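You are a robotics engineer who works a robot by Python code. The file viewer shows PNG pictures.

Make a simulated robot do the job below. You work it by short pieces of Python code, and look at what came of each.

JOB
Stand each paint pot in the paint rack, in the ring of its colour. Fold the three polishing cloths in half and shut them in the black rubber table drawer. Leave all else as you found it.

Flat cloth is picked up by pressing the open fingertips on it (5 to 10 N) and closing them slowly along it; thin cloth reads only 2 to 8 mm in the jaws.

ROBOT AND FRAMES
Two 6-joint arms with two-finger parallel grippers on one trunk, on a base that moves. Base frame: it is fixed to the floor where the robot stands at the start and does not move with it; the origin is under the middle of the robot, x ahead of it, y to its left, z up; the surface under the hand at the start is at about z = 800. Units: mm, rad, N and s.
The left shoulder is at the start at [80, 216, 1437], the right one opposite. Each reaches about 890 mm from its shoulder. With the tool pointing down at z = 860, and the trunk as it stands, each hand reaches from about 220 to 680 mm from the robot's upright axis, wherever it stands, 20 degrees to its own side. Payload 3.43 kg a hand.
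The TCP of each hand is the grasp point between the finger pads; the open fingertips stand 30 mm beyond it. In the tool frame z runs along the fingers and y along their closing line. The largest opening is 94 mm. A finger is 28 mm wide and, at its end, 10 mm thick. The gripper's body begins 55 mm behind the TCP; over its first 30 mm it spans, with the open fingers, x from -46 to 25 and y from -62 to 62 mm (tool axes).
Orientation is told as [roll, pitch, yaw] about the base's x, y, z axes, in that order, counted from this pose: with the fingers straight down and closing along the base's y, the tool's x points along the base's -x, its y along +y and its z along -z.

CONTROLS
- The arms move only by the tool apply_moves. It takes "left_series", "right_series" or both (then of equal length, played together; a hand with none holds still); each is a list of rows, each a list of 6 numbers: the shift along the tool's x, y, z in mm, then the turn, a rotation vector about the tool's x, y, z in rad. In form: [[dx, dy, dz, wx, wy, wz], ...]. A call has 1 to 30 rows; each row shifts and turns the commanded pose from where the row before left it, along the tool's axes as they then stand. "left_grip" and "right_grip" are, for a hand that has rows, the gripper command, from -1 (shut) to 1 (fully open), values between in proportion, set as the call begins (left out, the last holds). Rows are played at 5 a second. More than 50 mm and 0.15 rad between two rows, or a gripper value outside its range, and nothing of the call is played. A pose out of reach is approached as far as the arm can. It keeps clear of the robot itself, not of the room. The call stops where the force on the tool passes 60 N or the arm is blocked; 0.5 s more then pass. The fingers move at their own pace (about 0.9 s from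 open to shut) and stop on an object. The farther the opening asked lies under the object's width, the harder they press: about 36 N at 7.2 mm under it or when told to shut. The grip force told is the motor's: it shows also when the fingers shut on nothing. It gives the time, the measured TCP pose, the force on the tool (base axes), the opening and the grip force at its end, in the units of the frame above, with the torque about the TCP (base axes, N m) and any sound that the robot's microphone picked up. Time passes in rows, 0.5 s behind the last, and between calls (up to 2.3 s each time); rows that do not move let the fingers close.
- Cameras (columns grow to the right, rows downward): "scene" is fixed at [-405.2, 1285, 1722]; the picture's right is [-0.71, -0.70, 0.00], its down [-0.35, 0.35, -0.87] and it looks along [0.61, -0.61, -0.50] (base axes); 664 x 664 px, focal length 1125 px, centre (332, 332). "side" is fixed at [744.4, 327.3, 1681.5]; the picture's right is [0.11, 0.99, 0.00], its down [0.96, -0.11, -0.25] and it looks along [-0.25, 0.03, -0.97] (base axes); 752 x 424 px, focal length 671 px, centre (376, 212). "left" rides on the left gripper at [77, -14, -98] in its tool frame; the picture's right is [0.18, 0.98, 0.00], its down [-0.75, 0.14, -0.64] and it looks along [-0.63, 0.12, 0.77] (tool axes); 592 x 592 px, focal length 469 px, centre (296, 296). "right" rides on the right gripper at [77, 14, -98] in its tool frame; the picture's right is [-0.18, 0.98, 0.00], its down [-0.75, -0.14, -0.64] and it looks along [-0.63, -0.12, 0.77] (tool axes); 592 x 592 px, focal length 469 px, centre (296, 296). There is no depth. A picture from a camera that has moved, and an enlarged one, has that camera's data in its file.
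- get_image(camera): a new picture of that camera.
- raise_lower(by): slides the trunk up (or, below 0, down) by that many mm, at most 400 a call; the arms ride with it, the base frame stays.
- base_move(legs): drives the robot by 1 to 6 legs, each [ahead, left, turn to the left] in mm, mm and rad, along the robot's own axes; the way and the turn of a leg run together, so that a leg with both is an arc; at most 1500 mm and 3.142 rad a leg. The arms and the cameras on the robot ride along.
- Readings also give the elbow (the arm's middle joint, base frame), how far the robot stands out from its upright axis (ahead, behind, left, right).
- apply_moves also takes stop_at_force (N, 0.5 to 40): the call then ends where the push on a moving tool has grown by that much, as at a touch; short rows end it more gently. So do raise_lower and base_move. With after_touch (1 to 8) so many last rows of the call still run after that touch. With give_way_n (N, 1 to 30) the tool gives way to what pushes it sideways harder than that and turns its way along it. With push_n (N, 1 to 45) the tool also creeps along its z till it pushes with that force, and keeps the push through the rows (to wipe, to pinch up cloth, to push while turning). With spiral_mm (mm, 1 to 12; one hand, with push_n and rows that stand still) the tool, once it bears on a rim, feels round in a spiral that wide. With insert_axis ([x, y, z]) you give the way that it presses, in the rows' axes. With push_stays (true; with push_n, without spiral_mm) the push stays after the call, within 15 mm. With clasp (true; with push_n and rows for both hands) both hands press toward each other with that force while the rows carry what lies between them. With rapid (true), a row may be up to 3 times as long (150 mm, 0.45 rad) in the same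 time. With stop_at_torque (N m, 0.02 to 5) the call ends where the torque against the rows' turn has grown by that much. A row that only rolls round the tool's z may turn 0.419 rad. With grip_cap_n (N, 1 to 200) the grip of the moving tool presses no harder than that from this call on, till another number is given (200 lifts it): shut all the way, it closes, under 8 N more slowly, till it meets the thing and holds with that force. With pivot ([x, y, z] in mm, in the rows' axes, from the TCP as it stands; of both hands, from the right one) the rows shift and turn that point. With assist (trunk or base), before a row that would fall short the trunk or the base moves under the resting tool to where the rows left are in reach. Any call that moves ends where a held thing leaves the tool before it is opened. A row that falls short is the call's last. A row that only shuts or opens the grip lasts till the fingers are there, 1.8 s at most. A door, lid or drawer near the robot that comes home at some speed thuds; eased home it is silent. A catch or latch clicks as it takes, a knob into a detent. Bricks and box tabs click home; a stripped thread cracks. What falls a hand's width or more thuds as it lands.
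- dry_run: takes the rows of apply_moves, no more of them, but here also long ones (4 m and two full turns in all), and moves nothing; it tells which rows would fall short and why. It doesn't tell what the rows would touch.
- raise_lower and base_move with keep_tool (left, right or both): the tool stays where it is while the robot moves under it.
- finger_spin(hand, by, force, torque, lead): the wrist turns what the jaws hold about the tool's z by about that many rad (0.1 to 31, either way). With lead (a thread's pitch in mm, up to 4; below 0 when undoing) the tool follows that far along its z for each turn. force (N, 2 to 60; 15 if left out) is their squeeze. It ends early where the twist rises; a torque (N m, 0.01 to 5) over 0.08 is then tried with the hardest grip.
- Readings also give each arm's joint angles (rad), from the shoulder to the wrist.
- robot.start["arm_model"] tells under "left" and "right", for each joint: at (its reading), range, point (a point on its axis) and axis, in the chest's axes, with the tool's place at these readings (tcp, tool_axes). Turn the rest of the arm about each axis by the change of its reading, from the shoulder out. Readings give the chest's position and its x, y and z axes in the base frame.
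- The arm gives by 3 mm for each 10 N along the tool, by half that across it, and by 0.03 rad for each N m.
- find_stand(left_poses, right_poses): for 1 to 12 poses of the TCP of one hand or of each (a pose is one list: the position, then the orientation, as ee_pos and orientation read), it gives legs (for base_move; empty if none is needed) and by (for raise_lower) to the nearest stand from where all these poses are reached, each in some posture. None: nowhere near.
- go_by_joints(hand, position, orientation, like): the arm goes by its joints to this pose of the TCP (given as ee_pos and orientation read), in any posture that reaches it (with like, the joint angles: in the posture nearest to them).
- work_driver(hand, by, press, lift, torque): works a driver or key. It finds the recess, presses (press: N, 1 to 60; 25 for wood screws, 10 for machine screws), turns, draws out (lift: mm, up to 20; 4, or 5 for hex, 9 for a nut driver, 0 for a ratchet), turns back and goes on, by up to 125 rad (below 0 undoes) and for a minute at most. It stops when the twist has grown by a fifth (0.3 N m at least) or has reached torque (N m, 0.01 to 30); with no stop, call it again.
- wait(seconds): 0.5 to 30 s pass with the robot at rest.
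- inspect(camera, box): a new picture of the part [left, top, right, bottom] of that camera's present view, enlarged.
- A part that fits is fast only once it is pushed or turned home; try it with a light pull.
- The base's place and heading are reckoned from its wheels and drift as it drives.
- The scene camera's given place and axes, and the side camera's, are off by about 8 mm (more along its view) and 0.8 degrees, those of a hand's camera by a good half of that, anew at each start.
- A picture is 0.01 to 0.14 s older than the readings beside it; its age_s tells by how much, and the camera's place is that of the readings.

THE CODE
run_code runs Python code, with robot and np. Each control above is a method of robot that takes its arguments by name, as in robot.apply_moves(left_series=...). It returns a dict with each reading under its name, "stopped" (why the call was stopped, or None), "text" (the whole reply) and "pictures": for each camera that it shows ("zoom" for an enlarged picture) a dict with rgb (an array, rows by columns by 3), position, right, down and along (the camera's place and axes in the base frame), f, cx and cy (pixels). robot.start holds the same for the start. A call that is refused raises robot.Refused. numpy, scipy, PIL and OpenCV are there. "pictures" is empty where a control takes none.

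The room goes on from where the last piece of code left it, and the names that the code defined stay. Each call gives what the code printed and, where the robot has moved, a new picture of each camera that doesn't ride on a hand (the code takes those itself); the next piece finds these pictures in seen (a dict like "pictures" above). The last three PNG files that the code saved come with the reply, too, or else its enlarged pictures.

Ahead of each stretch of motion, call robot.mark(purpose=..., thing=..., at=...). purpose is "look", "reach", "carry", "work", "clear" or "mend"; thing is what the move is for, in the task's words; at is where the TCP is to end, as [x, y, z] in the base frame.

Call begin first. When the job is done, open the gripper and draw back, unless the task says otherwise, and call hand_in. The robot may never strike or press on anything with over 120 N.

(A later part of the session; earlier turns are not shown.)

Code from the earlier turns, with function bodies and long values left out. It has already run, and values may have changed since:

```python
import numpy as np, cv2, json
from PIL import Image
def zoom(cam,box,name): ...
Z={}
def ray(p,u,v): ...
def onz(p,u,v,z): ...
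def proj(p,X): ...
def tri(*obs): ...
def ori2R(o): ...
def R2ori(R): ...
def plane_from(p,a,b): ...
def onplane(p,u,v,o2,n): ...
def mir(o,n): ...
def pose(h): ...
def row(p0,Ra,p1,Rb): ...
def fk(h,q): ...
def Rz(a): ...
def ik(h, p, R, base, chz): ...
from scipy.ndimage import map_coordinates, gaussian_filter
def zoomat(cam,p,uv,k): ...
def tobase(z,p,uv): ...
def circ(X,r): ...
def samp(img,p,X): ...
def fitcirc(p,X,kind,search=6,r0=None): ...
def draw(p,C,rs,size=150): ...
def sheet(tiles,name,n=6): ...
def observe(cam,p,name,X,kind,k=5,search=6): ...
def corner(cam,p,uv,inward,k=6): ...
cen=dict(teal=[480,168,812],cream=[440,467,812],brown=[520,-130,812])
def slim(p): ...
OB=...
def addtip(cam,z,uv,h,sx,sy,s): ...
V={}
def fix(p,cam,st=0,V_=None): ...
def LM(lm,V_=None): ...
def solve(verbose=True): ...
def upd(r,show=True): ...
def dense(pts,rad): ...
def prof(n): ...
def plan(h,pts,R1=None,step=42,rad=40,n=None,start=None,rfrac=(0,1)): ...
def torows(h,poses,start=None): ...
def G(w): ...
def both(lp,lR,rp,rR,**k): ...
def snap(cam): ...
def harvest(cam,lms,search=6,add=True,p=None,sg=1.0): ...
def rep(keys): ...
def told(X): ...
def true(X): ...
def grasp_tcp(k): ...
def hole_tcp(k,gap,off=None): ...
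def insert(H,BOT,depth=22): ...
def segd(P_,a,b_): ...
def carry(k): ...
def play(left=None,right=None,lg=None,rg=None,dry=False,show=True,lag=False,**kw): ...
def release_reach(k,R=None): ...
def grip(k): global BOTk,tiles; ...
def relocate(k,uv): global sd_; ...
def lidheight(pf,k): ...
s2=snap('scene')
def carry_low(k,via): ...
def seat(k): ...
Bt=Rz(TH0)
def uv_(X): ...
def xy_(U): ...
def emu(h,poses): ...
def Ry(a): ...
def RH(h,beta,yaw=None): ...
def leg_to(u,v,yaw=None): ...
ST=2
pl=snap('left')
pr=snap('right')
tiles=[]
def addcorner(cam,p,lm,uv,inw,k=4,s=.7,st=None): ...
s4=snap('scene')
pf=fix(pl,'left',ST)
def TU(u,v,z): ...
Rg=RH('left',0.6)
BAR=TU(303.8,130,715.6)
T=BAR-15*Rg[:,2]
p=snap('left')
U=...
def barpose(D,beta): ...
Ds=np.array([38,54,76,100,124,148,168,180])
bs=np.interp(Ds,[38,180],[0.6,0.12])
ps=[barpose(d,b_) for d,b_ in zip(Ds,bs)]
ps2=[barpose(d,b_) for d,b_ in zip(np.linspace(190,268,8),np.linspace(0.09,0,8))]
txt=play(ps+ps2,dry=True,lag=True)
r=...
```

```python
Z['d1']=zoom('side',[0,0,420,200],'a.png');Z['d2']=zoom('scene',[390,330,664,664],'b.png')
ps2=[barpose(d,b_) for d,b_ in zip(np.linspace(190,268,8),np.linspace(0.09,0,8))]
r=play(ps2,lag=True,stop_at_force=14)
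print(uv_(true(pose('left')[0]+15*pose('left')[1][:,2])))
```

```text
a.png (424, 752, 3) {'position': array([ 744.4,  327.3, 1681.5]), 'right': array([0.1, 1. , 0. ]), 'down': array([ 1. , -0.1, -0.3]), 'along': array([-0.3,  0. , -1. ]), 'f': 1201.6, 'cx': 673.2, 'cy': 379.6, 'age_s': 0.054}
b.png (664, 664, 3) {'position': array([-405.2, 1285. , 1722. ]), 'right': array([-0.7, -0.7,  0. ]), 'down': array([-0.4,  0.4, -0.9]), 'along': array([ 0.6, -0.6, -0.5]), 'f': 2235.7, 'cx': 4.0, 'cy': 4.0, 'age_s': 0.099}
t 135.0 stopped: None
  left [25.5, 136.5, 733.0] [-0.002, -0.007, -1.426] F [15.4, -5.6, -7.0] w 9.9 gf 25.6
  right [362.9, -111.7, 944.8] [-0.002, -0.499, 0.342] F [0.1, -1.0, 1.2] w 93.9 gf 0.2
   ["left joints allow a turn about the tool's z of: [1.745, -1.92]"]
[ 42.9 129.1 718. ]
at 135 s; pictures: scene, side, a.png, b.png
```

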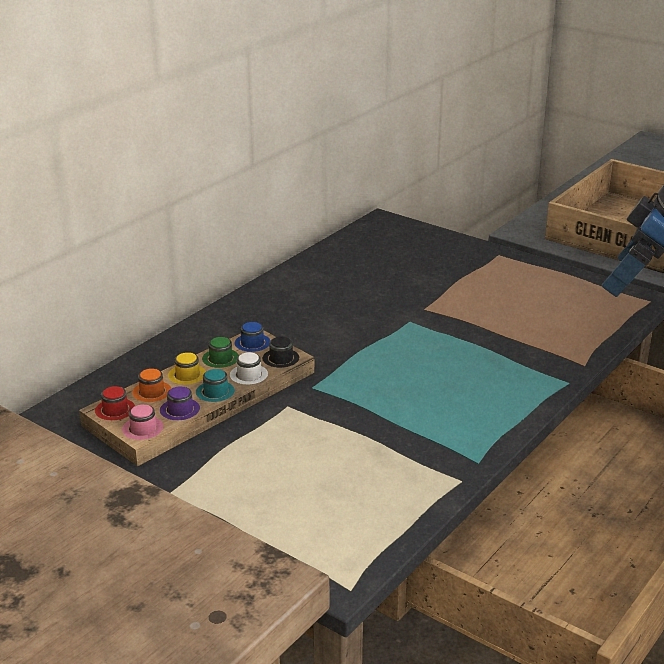

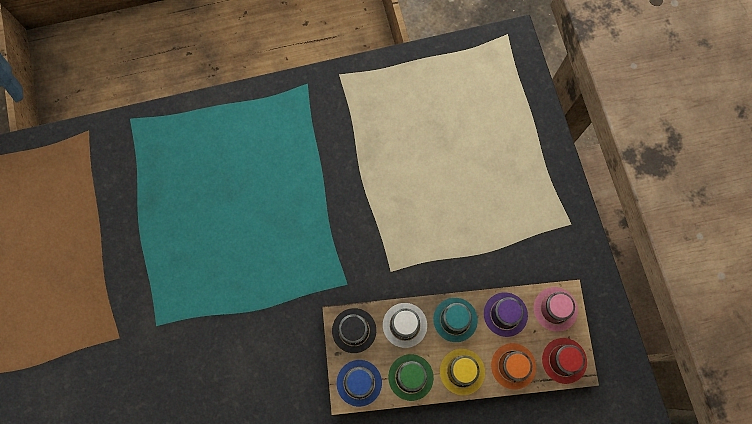

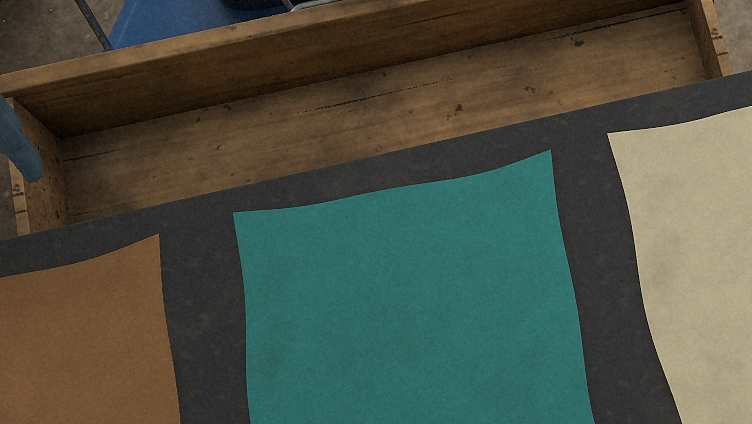

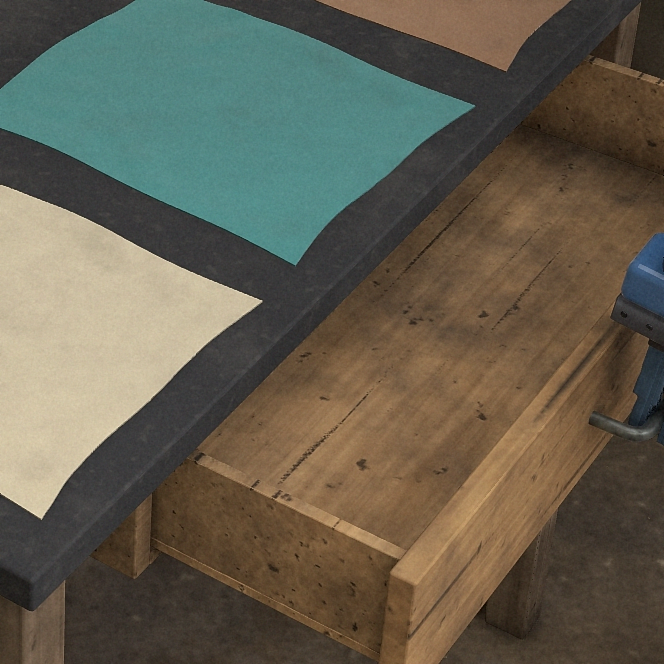

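```python
d1=fix(Z['d1'],'side');d2=fix(Z['d2'],'scene')
for a_,b_ in [((459,108),(482,412)),((580,43),(361,465))]:
    X,e=tri((d1,*a_),(d2,*b_));print('floor',uv_(X),e)
ZF=X[2]
print('floor corners',uv_(onz(d1,62,137,ZF)),uv_(onz(d1,687,8,ZF)),uv_(onz(d1,706,80,ZF)),'right wall foot',uv_(onz(d2,530,126,ZF)),uv_(onz(d2,660,174,ZF)))
print('front top corner',uv_(onplane(d2,412,583,xy_([340-172.7,0,0]),Bt[:,0])),'side top',uv_(onplane(d2,392,556,xy_([358-172.7,0,0]),Bt[:,0])))
s5=snap('side');sf=fix(s5,'side')
def outline(p,seed_uv,tol=38):
    img=gaussian_filter(p['rgb'].astype(float),(.7,.7,0));c0=img[int(seed_uv[1])-2:int(seed_uv[1])+3,int(seed_uv[0])-2:int(seed_uv[0])+3].mean((0,1))
    ch_=img/np.maximum(img.sum(2,keepdims=True),1);m=((np.linalg.norm(ch_-c0/c0.sum(),axis=2)<0.045)&(img.sum(2)>0.62*c0.sum())).astype(np.uint8)
    n_,lab=cv2.connectedComponents(m);return (lab==lab[int(seed_uv[1]),int(seed_uv[0])]).astype(np.uint8)
for cl in('teal','cream'):
    m=outline(s5,proj(sf,cen[cl]));ct=max(cv2.findContours(m,cv2.RETR_EXTERNAL,cv2.CHAIN_APPROX_NONE)[0],key=len)[:,0]+.5
    Uc=np.array([uv_(onz(sf,*q,801)) for q in ct]);c_=np.mean([uv_(LM('c_'+cl+k)) for k in('FL','FR','NR','NL')],0)
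    mid=Uc[np.abs(Uc[:,0]-c_[0])<15];print(cl,c_,'edges at mid',mid[:,1].min(),mid[:,1].max())
    for dv in(-100,0,100):
        q=Uc[np.abs(Uc[:,1]-c_[1]-dv)<5];print('   u range',dv,q[:,0].min(),q[:,0].max())
```

```text
floor [243.6 168.  684.2] [0.6, 0.6]
floor [251.  297.7 733.7] [18.2, 18.2]
floor corners [ 216.4 -162.3  733.7] [224.3 385.4 733.7] [296.  384.2 733.7] right wall foot [ 346.2 -111.3  733.7] [ 237.1 -109.8  733.7]
front top corner [167.3 430.3 776.9] side top [185.3 421.6 780.6]
teal [502.3 106.3 800.7] edges at mid -25.581521731337354 227.75720635574714
   u range -100 356.3558392207924 644.1882561830781
   u range 0 363.066254253022 655.3967280367121
   u range 100 365.37449239295626 650.7625915460695
cream [501.6 411.3 800.7] edges at mid 278.5347173591832 533.4860183783113
   u range -100 359.6386199179172 648.6212418862366
   u range 0 361.270435501913 655.5671683154821
   u range 100 357.2908109017861 647.2330768283174
at 135 s; pictures: none, as the robot has not moved
```

```python
ZF=684.
print('floor corners',uv_(onz(d1,62,137,ZF)),uv_(onz(d1,687,8,ZF)),uv_(onz(d1,706,80,ZF)),'right wall foot',uv_(onz(d2,530,126,ZF)),uv_(onz(d2,660,174,ZF)))
print('front top corner',uv_(onplane(d2,412,583,xy_([0,422.5,0]),Bt[:,1])),uv_(onplane(d2,390,573,xy_([0,422.5,0]),Bt[:,1])))
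print('now front inner foot',[uv_(onz(sf,*q,ZF)) for q in [(28,29),(155,0)]])
Z['d3']=zoom('side',[0,0,200,112],'a.png')
def hp(h,u,v,ztip,beta):
    R_=RH(h,beta);return (TU(u,v,ztip)-30*R_[:,2],R_)
def dry2(seq):
    return robot.dry_run(left_series=torows('left',[hp('left',u,v+97,z_,b_) for u,v,z_,b_ in seq]),right_series=torows('right',[hp('right',u,v-97,z_,b_) for u,v,z_,b_ in seq]))['text']
for v0,v1 in((103,245),(-200,-35)):
    seq=[(100,v0*0+30,800,0),(250,v0*.5,840,.25),(400,v0,850,.15),(505,v0,835,0),(505,v0,800,0),(505,v0,870,0.1),(505,v0,945,0.35),(400,(v0+v1)/2,945,0.5),(305,v1,930,0.55),(305,v1,820,0.5),(240,v1,750,0.35),(165,v1,695,0.1),(165,v1,790,0.1)]
    print(dry2(seq))
```

```text
floor corners [ 186.7 -182.7  684. ] [195.  393.8 684. ] [270.5 392.5 684. ] right wall foot [ 374.4 -184.   684. ] [ 259.9 -182.4  684. ]
front top corner [170.6 422.5 768.7] [184.9 422.5 768.1]
now front inner foot [array([  99.4, -182.9,  684. ]), array([ 96.2,  27.3, 684. ])]
a.png (424, 752, 3) {'position': array([ 744.4,  327.3, 1681.5]), 'right': array([0.1, 1. , 0. ]), 'down': array([ 1. , -0.1, -0.3]), 'along': array([-0.3,  0. , -1. ]), 'f': 2523.5, 'cx': 1413.8, 'cy': 797.1, 'age_s': 0.089}
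left hand would fall short: row 12, 13 (row 12: the arm would meet the robot's body; short by 71.0 mm and 0.209 rad; no clear posture reaches the last pose from here; it does with the base 0.0 mm ahead and 100.0 to the left; it does with the tool turned by [0.157, 0.209, 0.017] rad about the base axes; with assist the robot looks for a place from which the rows are in reach)
right hand would fall short: row 9, 10, 11, 12, 13 (row 9: the arm would meet the robot's body; short by 36.0 mm and 0.017 rad; no clear posture reaches the last pose from here; it does with the base -71.0 mm ahead and 71.0 to the left; it does with the tool turned by [-0.07, 0.524, 0.0] rad about the base axes; with assist the robot looks for a place from which the rows are in reach)
every row is in reach
at 135 s; pictures: scene, side, a.png
```

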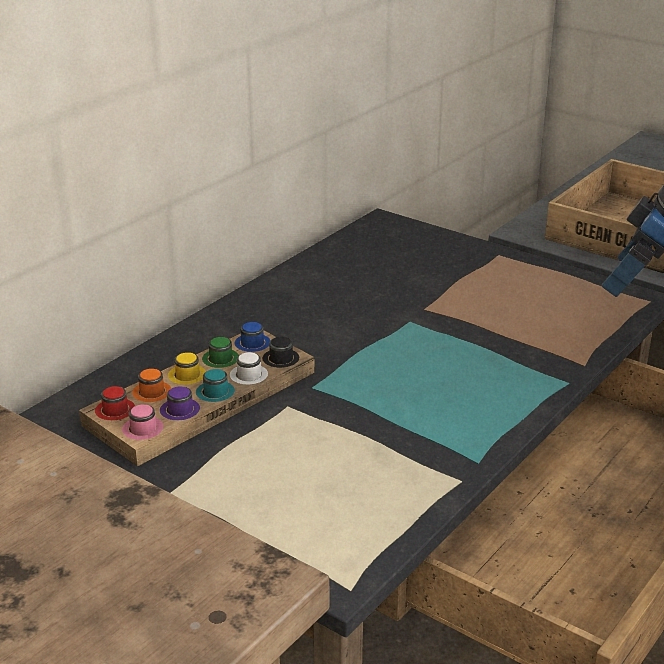

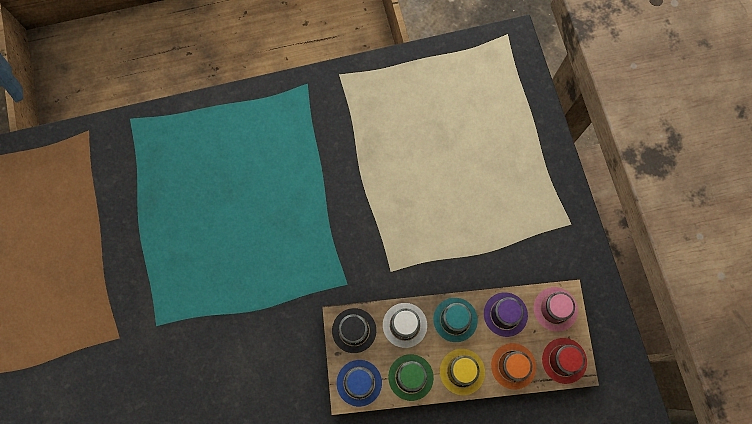

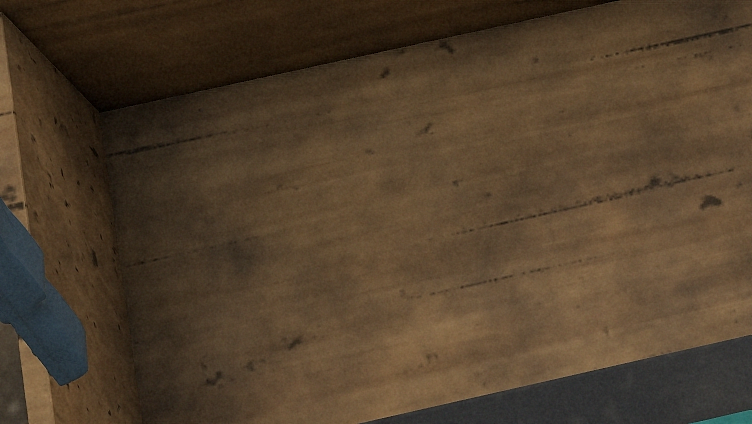

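```python
s4f=fix(s4,'scene');s6=snap('scene');s6f=fix(s6,'scene')
m=outline(s2,proj(fix(s2,'scene'),[560,-150,801]));ct=max(cv2.findContours(m,cv2.RETR_EXTERNAL,cv2.CHAIN_APPROX_NONE)[0],key=len)[:,0]+.5
Uc=np.array([uv_(onz(s6f,*q,801)) for q in ct])
for v in(-102,-200,-296):
    q=Uc[np.abs(Uc[:,1]-v)<5];print('brown u range',v,q[:,0].min(),q[:,0].max())
q=Uc[np.abs(Uc[:,0]-503)<12];print('v range',q[:,1].min(),q[:,1].max())
HL=hp('left',503,-103,835,0);HRr=hp('right',503,-297,835,0)
p0,Ra=pose('left')
lp=plan('left',[p0+[0,0,75],TU(270,20,872),TU(440,-80,875),HL[0]],RH('left',0),rad=[30,80,40])
n=len(lp);f=np.linspace(0,1,n+1)[1:]
lp=[(p_,RH('left',0.25*np.sin(np.pi*np.clip((x-.15)/.8,0,1)))) for (p_,_),x in zip(lp,f)]
rp=plan('right',[HRr[0]],HRr[1],n=n)
lp=[(p0,Ra)]*2+lp;rp=[pose('right')]*2+rp
txt=play(lp,rp,dry=True,lag=True);print(len(lp),txt)
if 'every row' in txt:
    robot.mark(purpose='reach',thing='brown polishing cloth',at=[float(v) for v in hp('left',503,-103,801,0)[0]])
    play(lp,rp,lg=34,rg=56,lag=True)
    pl=snap('left');pr=snap('right');Image.fromarray(np.hstack([pl['rgb'],pr['rgb']])).save('a.png')
```

```text
brown u range -102 515.4303471701387 592.0621340474613
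brown u range -200 527.7739220460086 639.1221813772792
brown u range -296 538.6609962761696 681.2075483522032
v range -90.62654093394984 -63.55894153348926
18 every row is in reach
t 139.1 stopped: None
  left [511.6, -41.5, 857.3] [-0.014, 0.019, -1.456] F [0.4, -0.2, -0.3] w 33.8 gf 0.1
  right [538.3, -221.9, 866.0] [-0.004, 0.0, 1.71] F [-0.1, -1.2, -0.4] w 55.9 gf 0.1
   ["left joints allow a turn about the tool's z of: [1.745, -4.014]", "right joints allow a turn about the tool's z of: [4.538, -1.222]"]
at 139 s; pictures: scene, side, a.png
```

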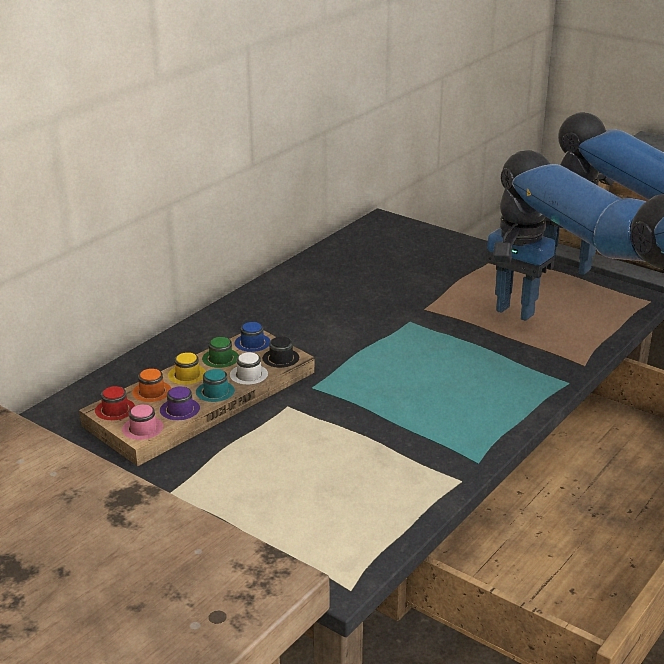

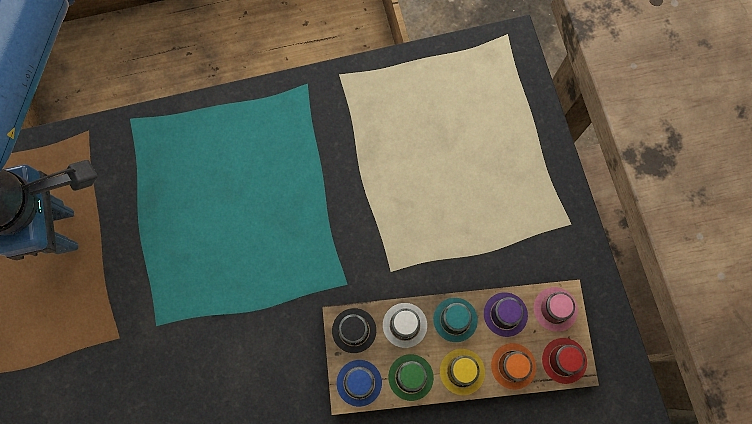

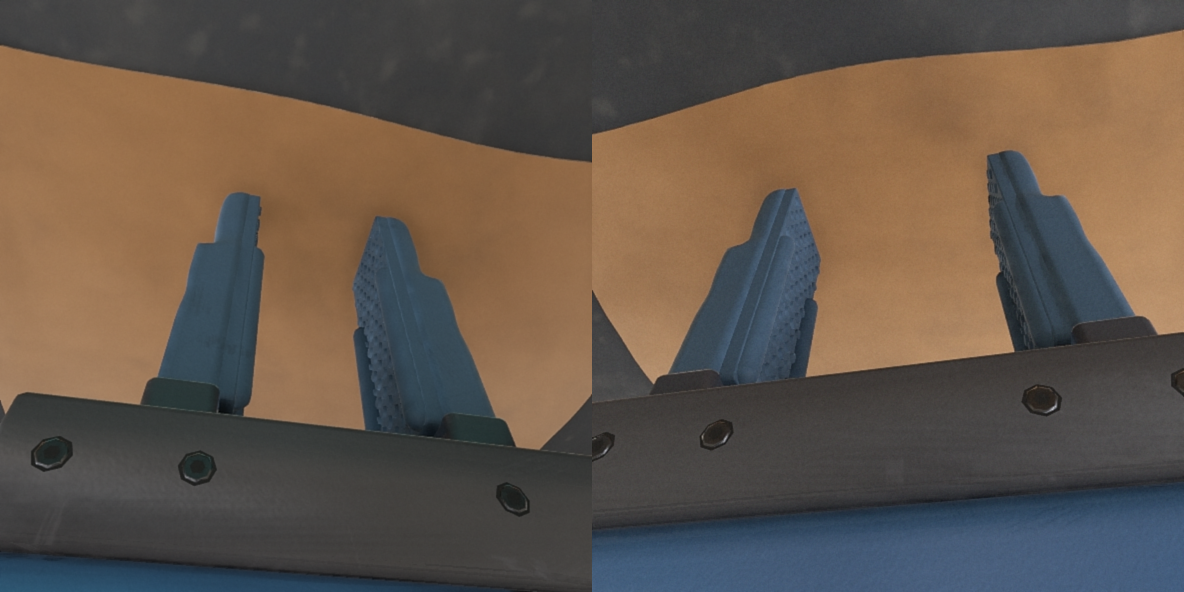

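```python
def edge(pf,U0,d,span=25,z=801.):
    # strongest colour step along direction d (table axes) near U0
    s=np.arange(-span,span,.25);pts=np.array([xy_([U0[0]+d[0]*t_,U0[1]+d[1]*t_,z]) for t_ in s])
    img=gaussian_filter(pf['rgb'].astype(float),(.6,.6,0));c_=samp(img,pf,pts)
    g=np.linalg.norm(np.gradient(gaussian_filter(c_,(3,0)),axis=0),axis=1);i=g.argmax()
    return round(float(U0[0]*abs(d[0])+U0[1]*abs(d[1])+s[i]*(d[0]+d[1])),1)
s7f=fix(snap('scene'),'scene');plf=fix(pl,'left',ST);prf=fix(pr,'right',ST)
print('v=-103 near',edge(sf,(357,-103),(1,0),18),edge(s7f,(357,-103),(1,0),18),'far',edge(sf,(650,-103),(1,0)),edge(s4f,(650,-103),(1,0)))
print('v=-297 near',edge(s7f,(357,-297),(1,0),18),'far',edge(s4f,(650,-297),(1,0)))
print('v=-200 near',edge(s7f,(357,-200),(1,0),18),'far',edge(s4f,(650,-200),(1,0)))
print('left edge',[edge(plf,(u,-73),(0,1),14) for u in(475,503,530)],'right edge',[edge(prf,(u,-325),(0,1),14) for u in(475,503,530)])
print(uv_(true(pose('left')[0])),uv_(true(pose('right')[0])))
```

```text
v=-103 near 361.5 361.0 far 649.2 649.0
v=-297 near 359.5 far 649.2
v=-200 near 362.2 far 657.2
left edge [-76.8, -77.5, -79.5] right edge [-329.8, -332.2, -332.2]
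[ 500.1 -113.6  857.3] [ 501.9 -296.   866. ]
at 139 s; pictures: none, as the robot has not moved
```

```python
robot.mark(purpose='reach',thing='brown polishing cloth',at=[float(v) for v in hp('left',505.2,-106,801,0)[0]])
a=hp('left',505.2,-106,805,0);b_=hp('right',504.4,-303.5,805,0)
play(plan('left',[a[0]],a[1],n=4),plan('right',[b_[0]],b_[1],n=4),lg=56)
robot.mark(purpose='work',thing='brown polishing cloth',at=[float(v) for v in hp('left',505.2,-106,801,0)[0]])
Z0=[[0,0,0,0,0,0]]
r=upd(robot.apply_moves(left_series=Z0*4,right_series=Z0*4,push_n=7))
pl=snap('left');pr=snap('right');Image.fromarray(np.hstack([pl['rgb'],pr['rgb']])).save('a.png')
```

```text
t 140.3 stopped: None
  left [515.8, -32.5, 834.8] [-0.007, 0.0, -1.433] F [-1.4, 0.2, 0.4] w 55.9 gf 0.1
  right [541.8, -229.2, 835.1] [-0.004, -0.002, 1.709] F [0.4, 0.0, 0.5] w 55.9 gf 0.1
   ["left joints allow a turn about the tool's z of: [1.745, -4.014]", "right joints allow a turn about the tool's z of: [4.538, -1.222]"]
t 141.3 stopped: None
  left [516.2, -32.8, 831.9] [0.0, 0.0, -1.433] F [0.2, 0.7, 5.8] w 55.9 gf 0.1
  right [542.0, -229.1, 831.6] [-0.004, 0.002, 1.71] F [-1.2, -0.8, 8.7] w 55.9 gf 0.1
   ["left joints allow a turn about the tool's z of: [1.745, -4.014]", "right joints allow a turn about the tool's z of: [4.538, -1.222]"]
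at 141 s; pictures: scene, side, a.png
```

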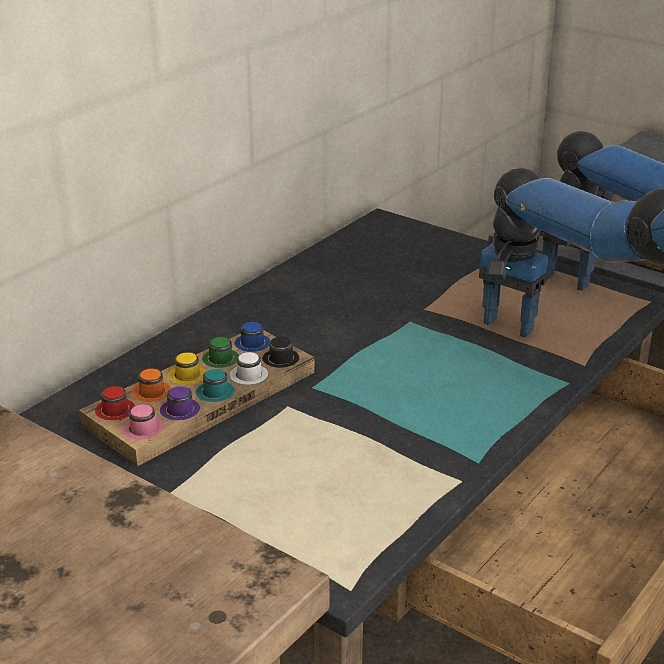

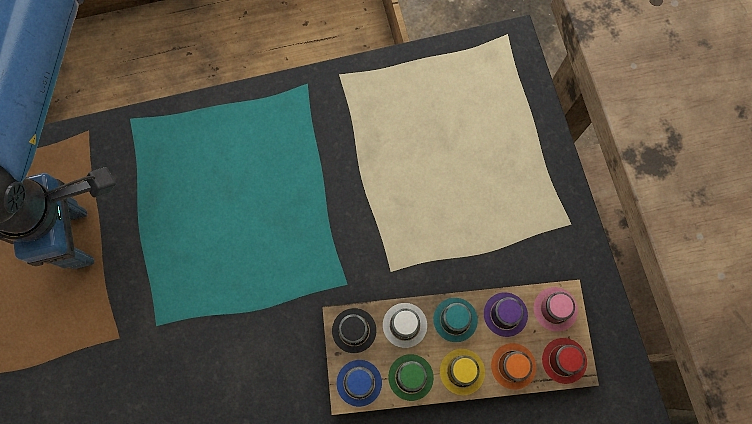

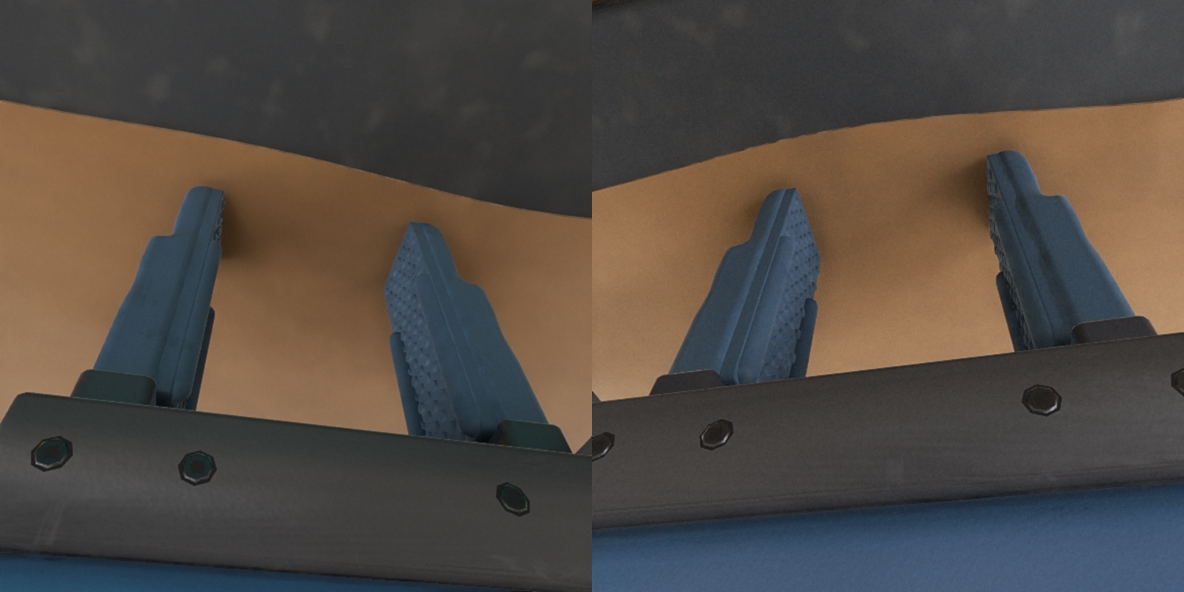

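```python
r=upd(robot.apply_moves(left_series=Z0*8,right_series=Z0*8,push_n=7,left_grip=-1,right_grip=-1,grip_cap_n=25))
def hands(name='a.png'):
    global pl,pr
    pl=snap('left');pr=snap('right');Image.fromarray(np.hstack([pl['rgb'],pr['rgb']])).save(name)
hands();z=zoom('scene',[430,220,664,400],'b.png')
```

```text
t 145.9 stopped: None
  left [516.5, -32.6, 831.9] [-0.002, -0.005, -1.433] F [0.4, 0.3, 6.1] w 2.7 gf 20.5
  right [542.4, -227.4, 833.4] [-0.002, 0.0, 1.71] F [1.9, 2.3, 8.2] w 2.7 gf 22.0
   ["left joints allow a turn about the tool's z of: [1.745, -4.014]", "right joints allow a turn about the tool's z of: [4.538, -1.222]"]
b.png (664, 664, 3) {'position': array([-405.2, 1285. , 1722. ]), 'right': array([-0.7, -0.7,  0. ]), 'down': array([-0.4,  0.4, -0.9]), 'along': array([ 0.6, -0.6, -0.5]), 'f': 3191.2, 'cx': -278.1, 'cy': 394.4, 'age_s': 0.051}
at 146 s; pictures: scene, side, a.png, b.png
```

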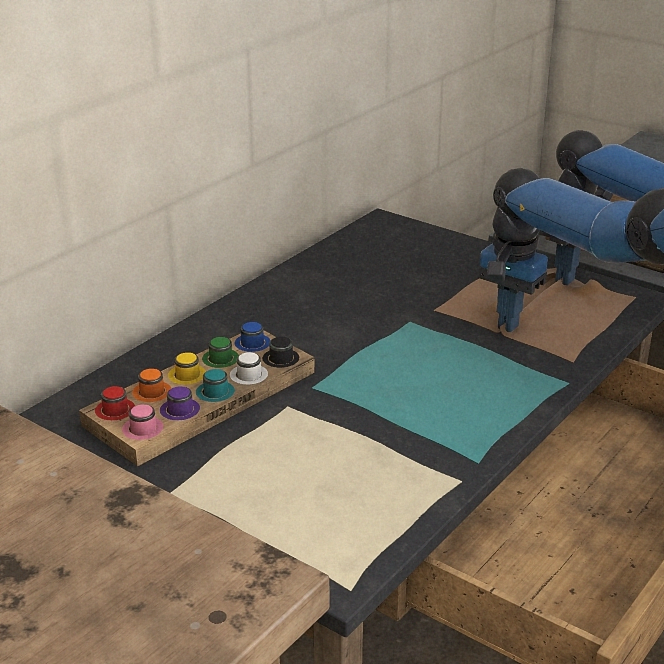

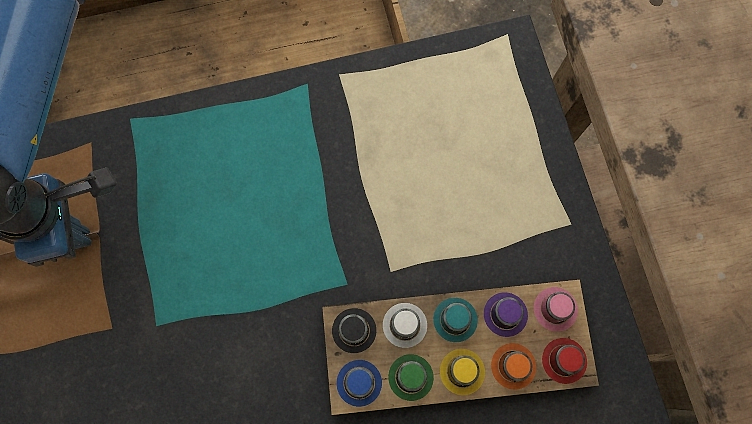

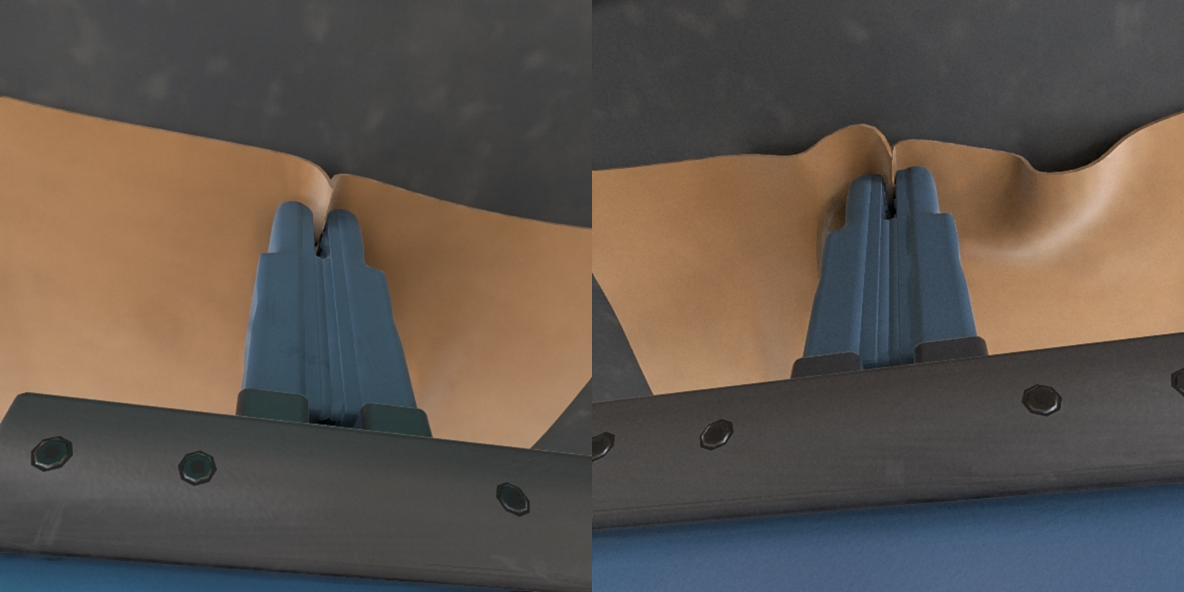

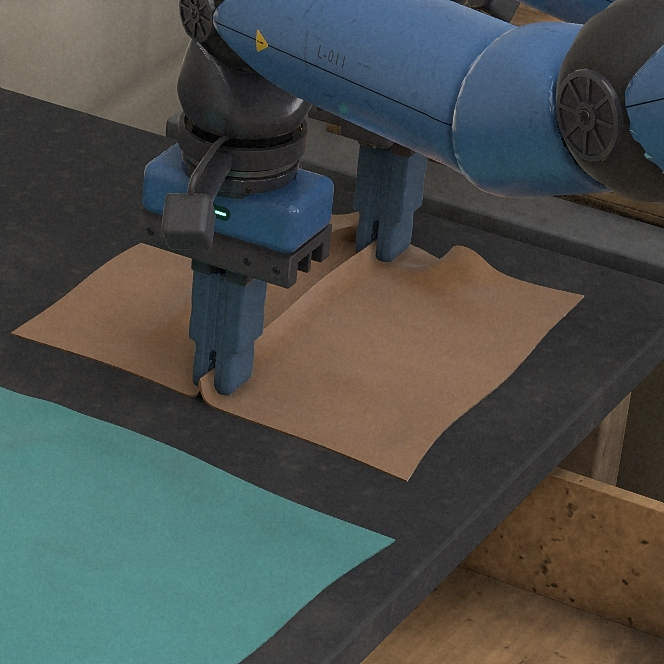

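```python
def tipU(h):
    pp,RR=pose(h);return uv_(true(pp+30*RR[:,2]))
def pairpath(way,half,step=30,rad=40,start=None,n=None):
    # way: list of (u, v_centre, z_tip, beta); both hands keep their spacing
    a,b_=tipU('left'),tipU('right');c0=(a+b_)/2
    b0=np.arcsin((Bt.T@pose('left')[1][:,2])[0])
    W=[np.array(start if start is not None else [*c0,b0],float)]+[np.array(w,float) for w in way]
    W=[w*[1,1,1,150] for w in W];D=dense(W,rad);s=np.r_[0,np.cumsum(np.linalg.norm(np.diff(D,axis=0),axis=1))]
    if n is None:
        n=1
        while np.diff(np.r_[0,prof(n)]).max()*s[-1]>step: n+=1
    Q=[[np.interp(x*s[-1],s,D[:,i]) for i in range(4)] for x in prof(n)]
    return [hp('left',q[0],q[1]+half,q[2],q[3]/150) for q in Q],[hp('right',q[0],q[1]-half,q[2],q[3]/150) for q in Q]
a,b_=tipU('left'),tipU('right');print(a,b_);half=(a[1]-b_[1])/2+.5;vc=(a[1]+b_[1])/2
lp,rp=pairpath([(505,vc,850,0.03),(503,vc,950,0.35)],half,step=22)
txt=play(lp,rp,dry=True);print(len(lp),txt)
if 'every row' in txt:
    robot.mark(purpose='work',thing='brown polishing cloth',at=[float(v) for v in lp[-1][0]])
    play(lp,rp);hands();z=zoom('scene',[400,150,664,400],'b.png')
```

```text
[ 506.1 -105.6  801.9] [ 505.2 -302.   803.4]
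9 every row is in reach
t 148.2 stopped: None
  left [503.0, -35.0, 973.2] [0.349, 0.003, -1.436] F [0.5, -0.5, -1.2] w 2.7 gf 20.8
  right [530.2, -231.0, 973.4] [-0.344, -0.004, 1.709] F [0.4, 1.3, -0.5] w 2.7 gf 21.5
   ["left joints allow a turn about the tool's z of: [1.745, -4.014]", "right joints allow a turn about the tool's z of: [4.538, -1.222]"]
b.png (664, 664, 3) {'position': array([-405.2, 1285. , 1722. ]), 'right': array([-0.7, -0.7,  0. ]), 'down': array([-0.4,  0.4, -0.9]), 'along': array([ 0.6, -0.6, -0.5]), 'f': 2828.5, 'cx': -171.0, 'cy': 475.4, 'age_s': 0.041}
at 149 s; pictures: scene, side, a.png, b.png
```

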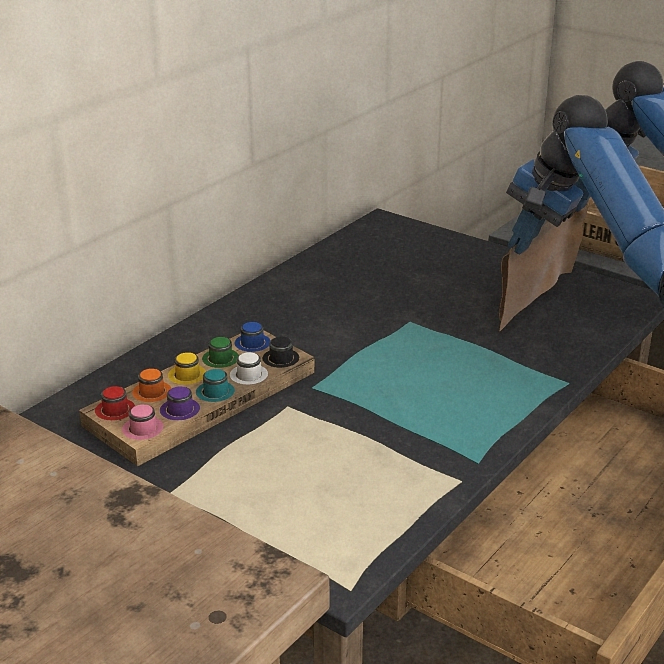

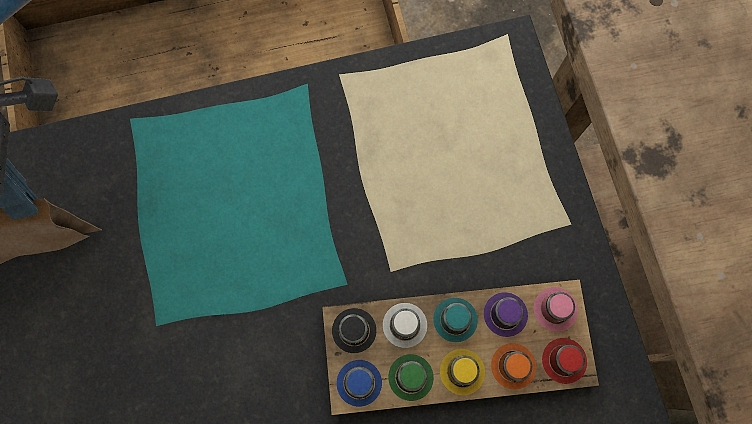

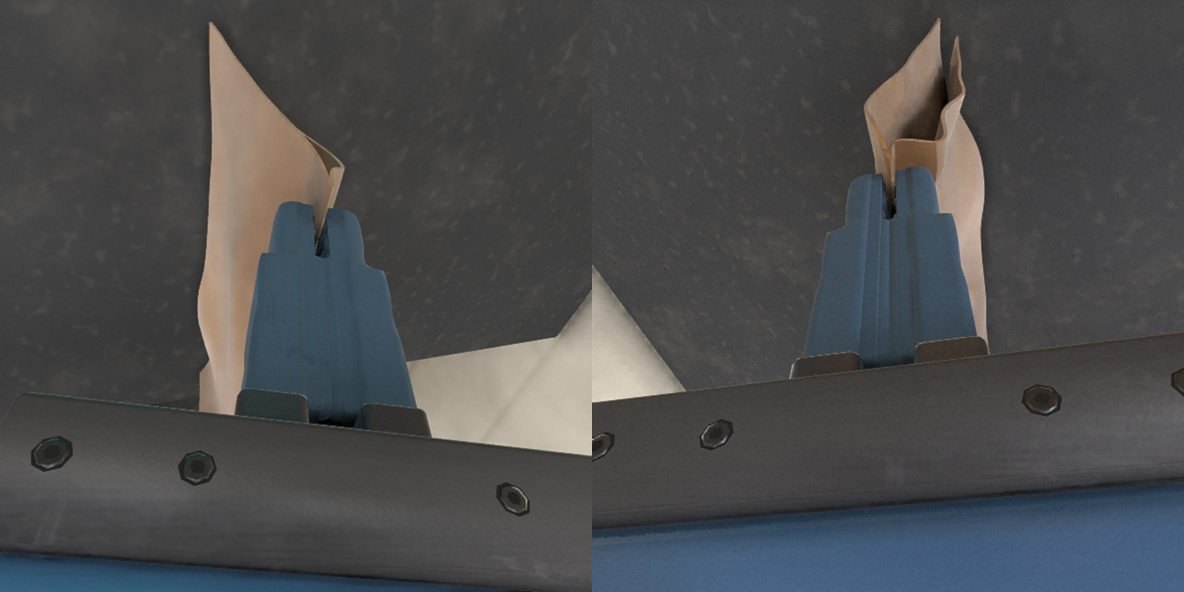

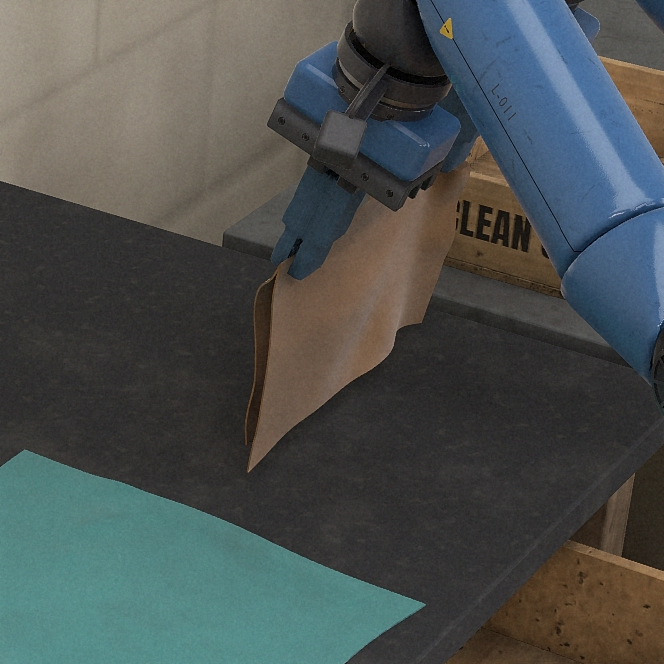

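```python
zf=fix(z,'scene');s8=fix(snap('side'),'side');plf=fix(pl,'left',ST);prf=fix(pr,'right',ST)
X,e=tri((zf,248,473),(s8,102,230),(plf,211,22));print('near layer L',uv_(X),e)
X,e=tri((zf,245,445),(s8,90,237));print('far layer L',uv_(X),e)
X,e=tri((zf,424,322),(prf,958-592,36));print('near layer R',uv_(X),e)
print(tipU('left'),tipU('right'))
```

```text
near layer L [502.7 -72.1 809.1] [3.8, 1.2, 4.8]
far layer L [514.8 -82.8 822.9] [1.2, 1.2]
near layer R [ 511.4 -322.5  812.9] [1.3, 1.3]
[ 502.7 -105.9  945. ] [ 502.7 -303.7  945.2]
at 150 s; pictures: none, as the robot has not moved
```

```python
half=99
lp,rp=pairpath([(420,-150,951,.46),(306,-40,948,.53),(306,-40,830,.5)],half,step=30,rad=[60,30])
l2,r2=pairpath([(262,-40,797,.45),(215,-40,745,.37),(165,-40,715,.3)],half,step=19,start=(306,-40,830,.5))
txt=play(lp+l2,rp+r2,dry=True) if len(lp+l2)<=30 else 'long';print(len(lp),len(l2),txt)
if 'every row' in txt:
    robot.mark(purpose='carry',thing='brown polishing cloth',at=[float(v) for v in l2[-1][0]])
    r=play(lp,rp);hands('c.png')
    if r['stopped'] is None and min(r['left_grip_width'],r['right_grip_width'])>1.5:
        play(l2,r2);hands();z=zoom('scene',[464,330,664,560],'b.png');print(tipU('left'),tipU('right'))
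```

```text
15 12 every row is in reach
t 153.9 stopped: None
  left [281.1, 100.7, 856.3] [0.496, -0.002, -1.433] F [0.2, -0.7, -0.6] w 2.7 gf 20.8
  right [308.8, -94.4, 855.3] [-0.503, 0.007, 1.707] F [1.7, -0.7, -0.7] w 2.7 gf 21.9
   ["left joints allow a turn about the tool's z of: [1.745, -4.189]", "right joints allow a turn about the tool's z of: [4.014, -1.745]"]
t 157.5 stopped: None
  left [147.3, 82.9, 743.1] [0.305, -0.002, -1.437] F [0.1, -0.7, -0.8] w 2.7 gf 20.7
  right [174.1, -113.1, 743.6] [-0.297, -0.003, 1.707] F [0.2, 1.3, 0.4] w 2.7 gf 22.6
   ["left joints allow a turn about the tool's z of: [2.094, -3.84]", "right joints allow a turn about the tool's z of: [3.84, -2.094]"]
b.png (664, 664, 3) {'position': array([-405.2, 1285. , 1722. ]), 'right': array([-0.7, -0.7,  0. ]), 'down': array([-0.4,  0.4, -0.9]), 'along': array([ 0.6, -0.6, -0.5]), 'f': 3246.7, 'cx': -294.5, 'cy': 5.8, 'age_s': 0.044}
[165.2  59.3 714.5] [ 164.8 -138.3  714.9]
at 157 s; pictures: scene, side, c.png, a.png, b.png
```

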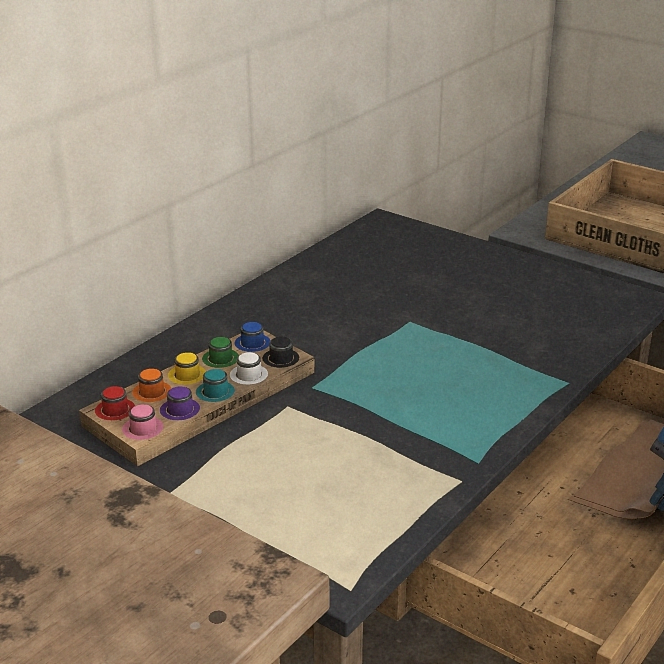

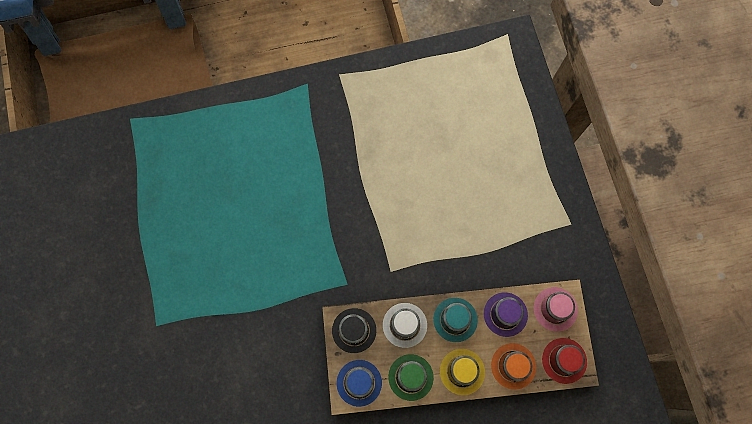

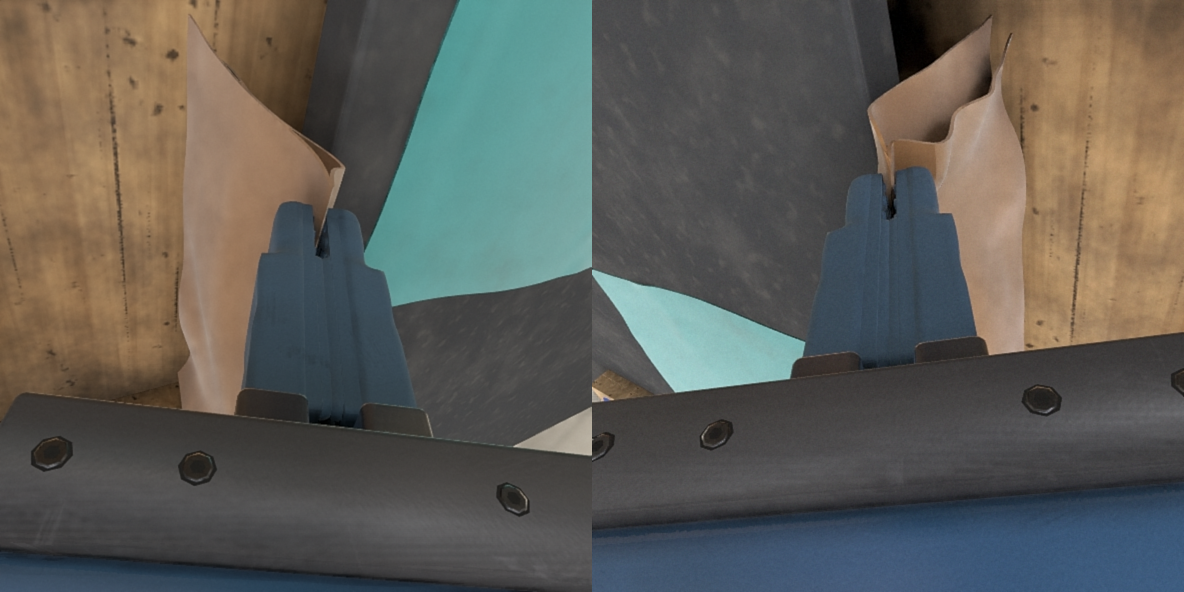

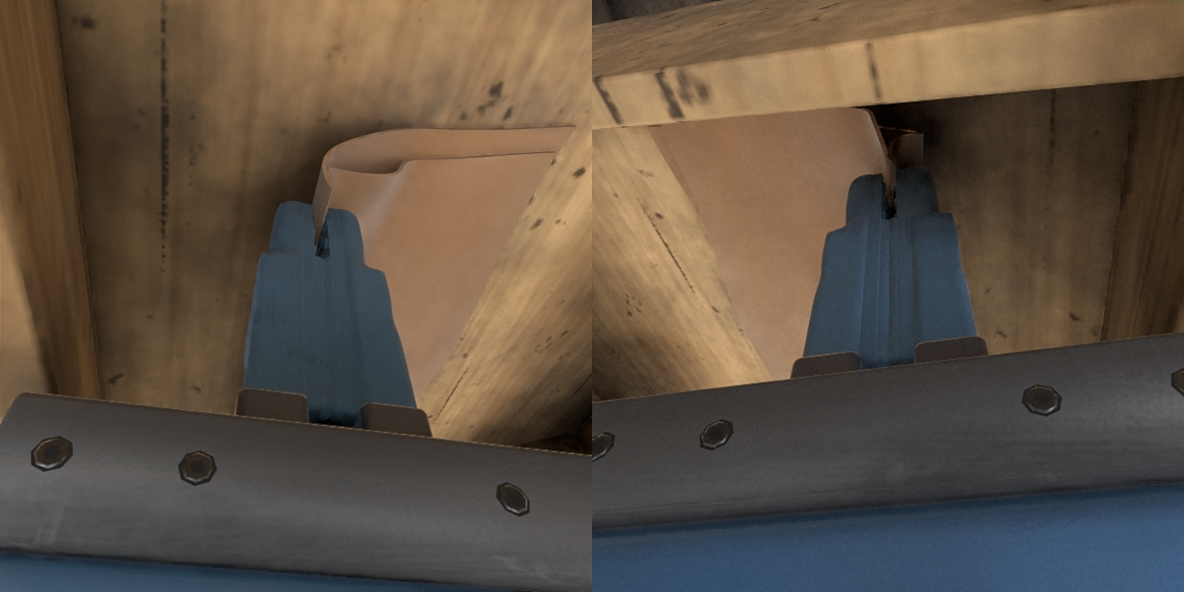

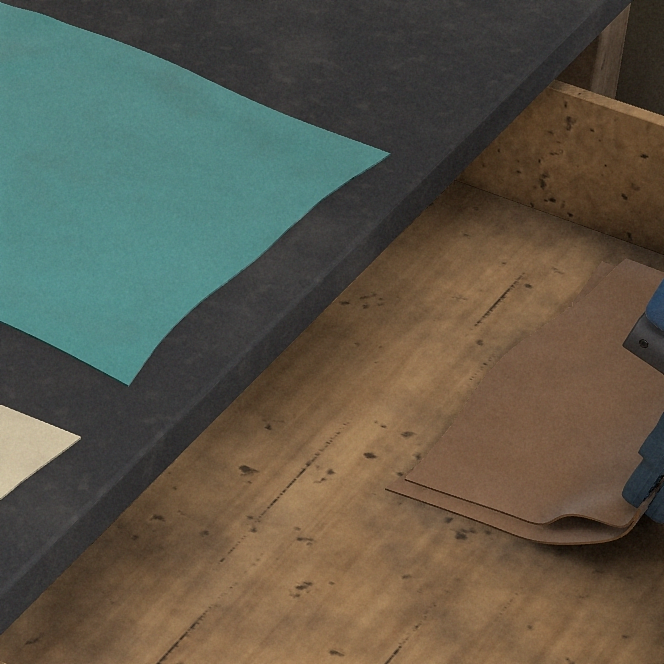

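```python
robot.mark(purpose='clear',thing='brown polishing cloth',at=[float(v) for v in hp('left',160,59,790,.3)[0]])
play([pose('left')],[pose('right')],lg=30,rg=30,show=False)
lp,rp=pairpath([(154,-40,750,.3),(156,-40,790,.3)],99,step=22,rad=20)
play(lp,rp);hands();z=zoom('side',[0,0,280,158],'b.png')
```

```text
t 160.6 stopped: None
  left [139.1, 80.0, 818.9] [0.3, 0.005, -1.428] F [-0.8, 1.0, -1.4] w 30.4 gf 0.0
  right [165.5, -115.1, 818.5] [-0.302, 0.004, 1.707] F [-1.3, -1.1, -1.6] w 30.4 gf 0.0
   ["left joints allow a turn about the tool's z of: [2.094, -3.84]", "right joints allow a turn about the tool's z of: [3.84, -2.094]"]
b.png (424, 752, 3) {'position': array([ 744.4,  327.3, 1681.5]), 'right': array([0.1, 1. , 0. ]), 'down': array([ 1. , -0.1, -0.3]), 'along': array([-0.3,  0. , -1. ]), 'f': 1801.0, 'cx': 1009.0, 'cy': 568.9, 'age_s': 0.076}
at 161 s; pictures: scene, side, a.png, b.png
```

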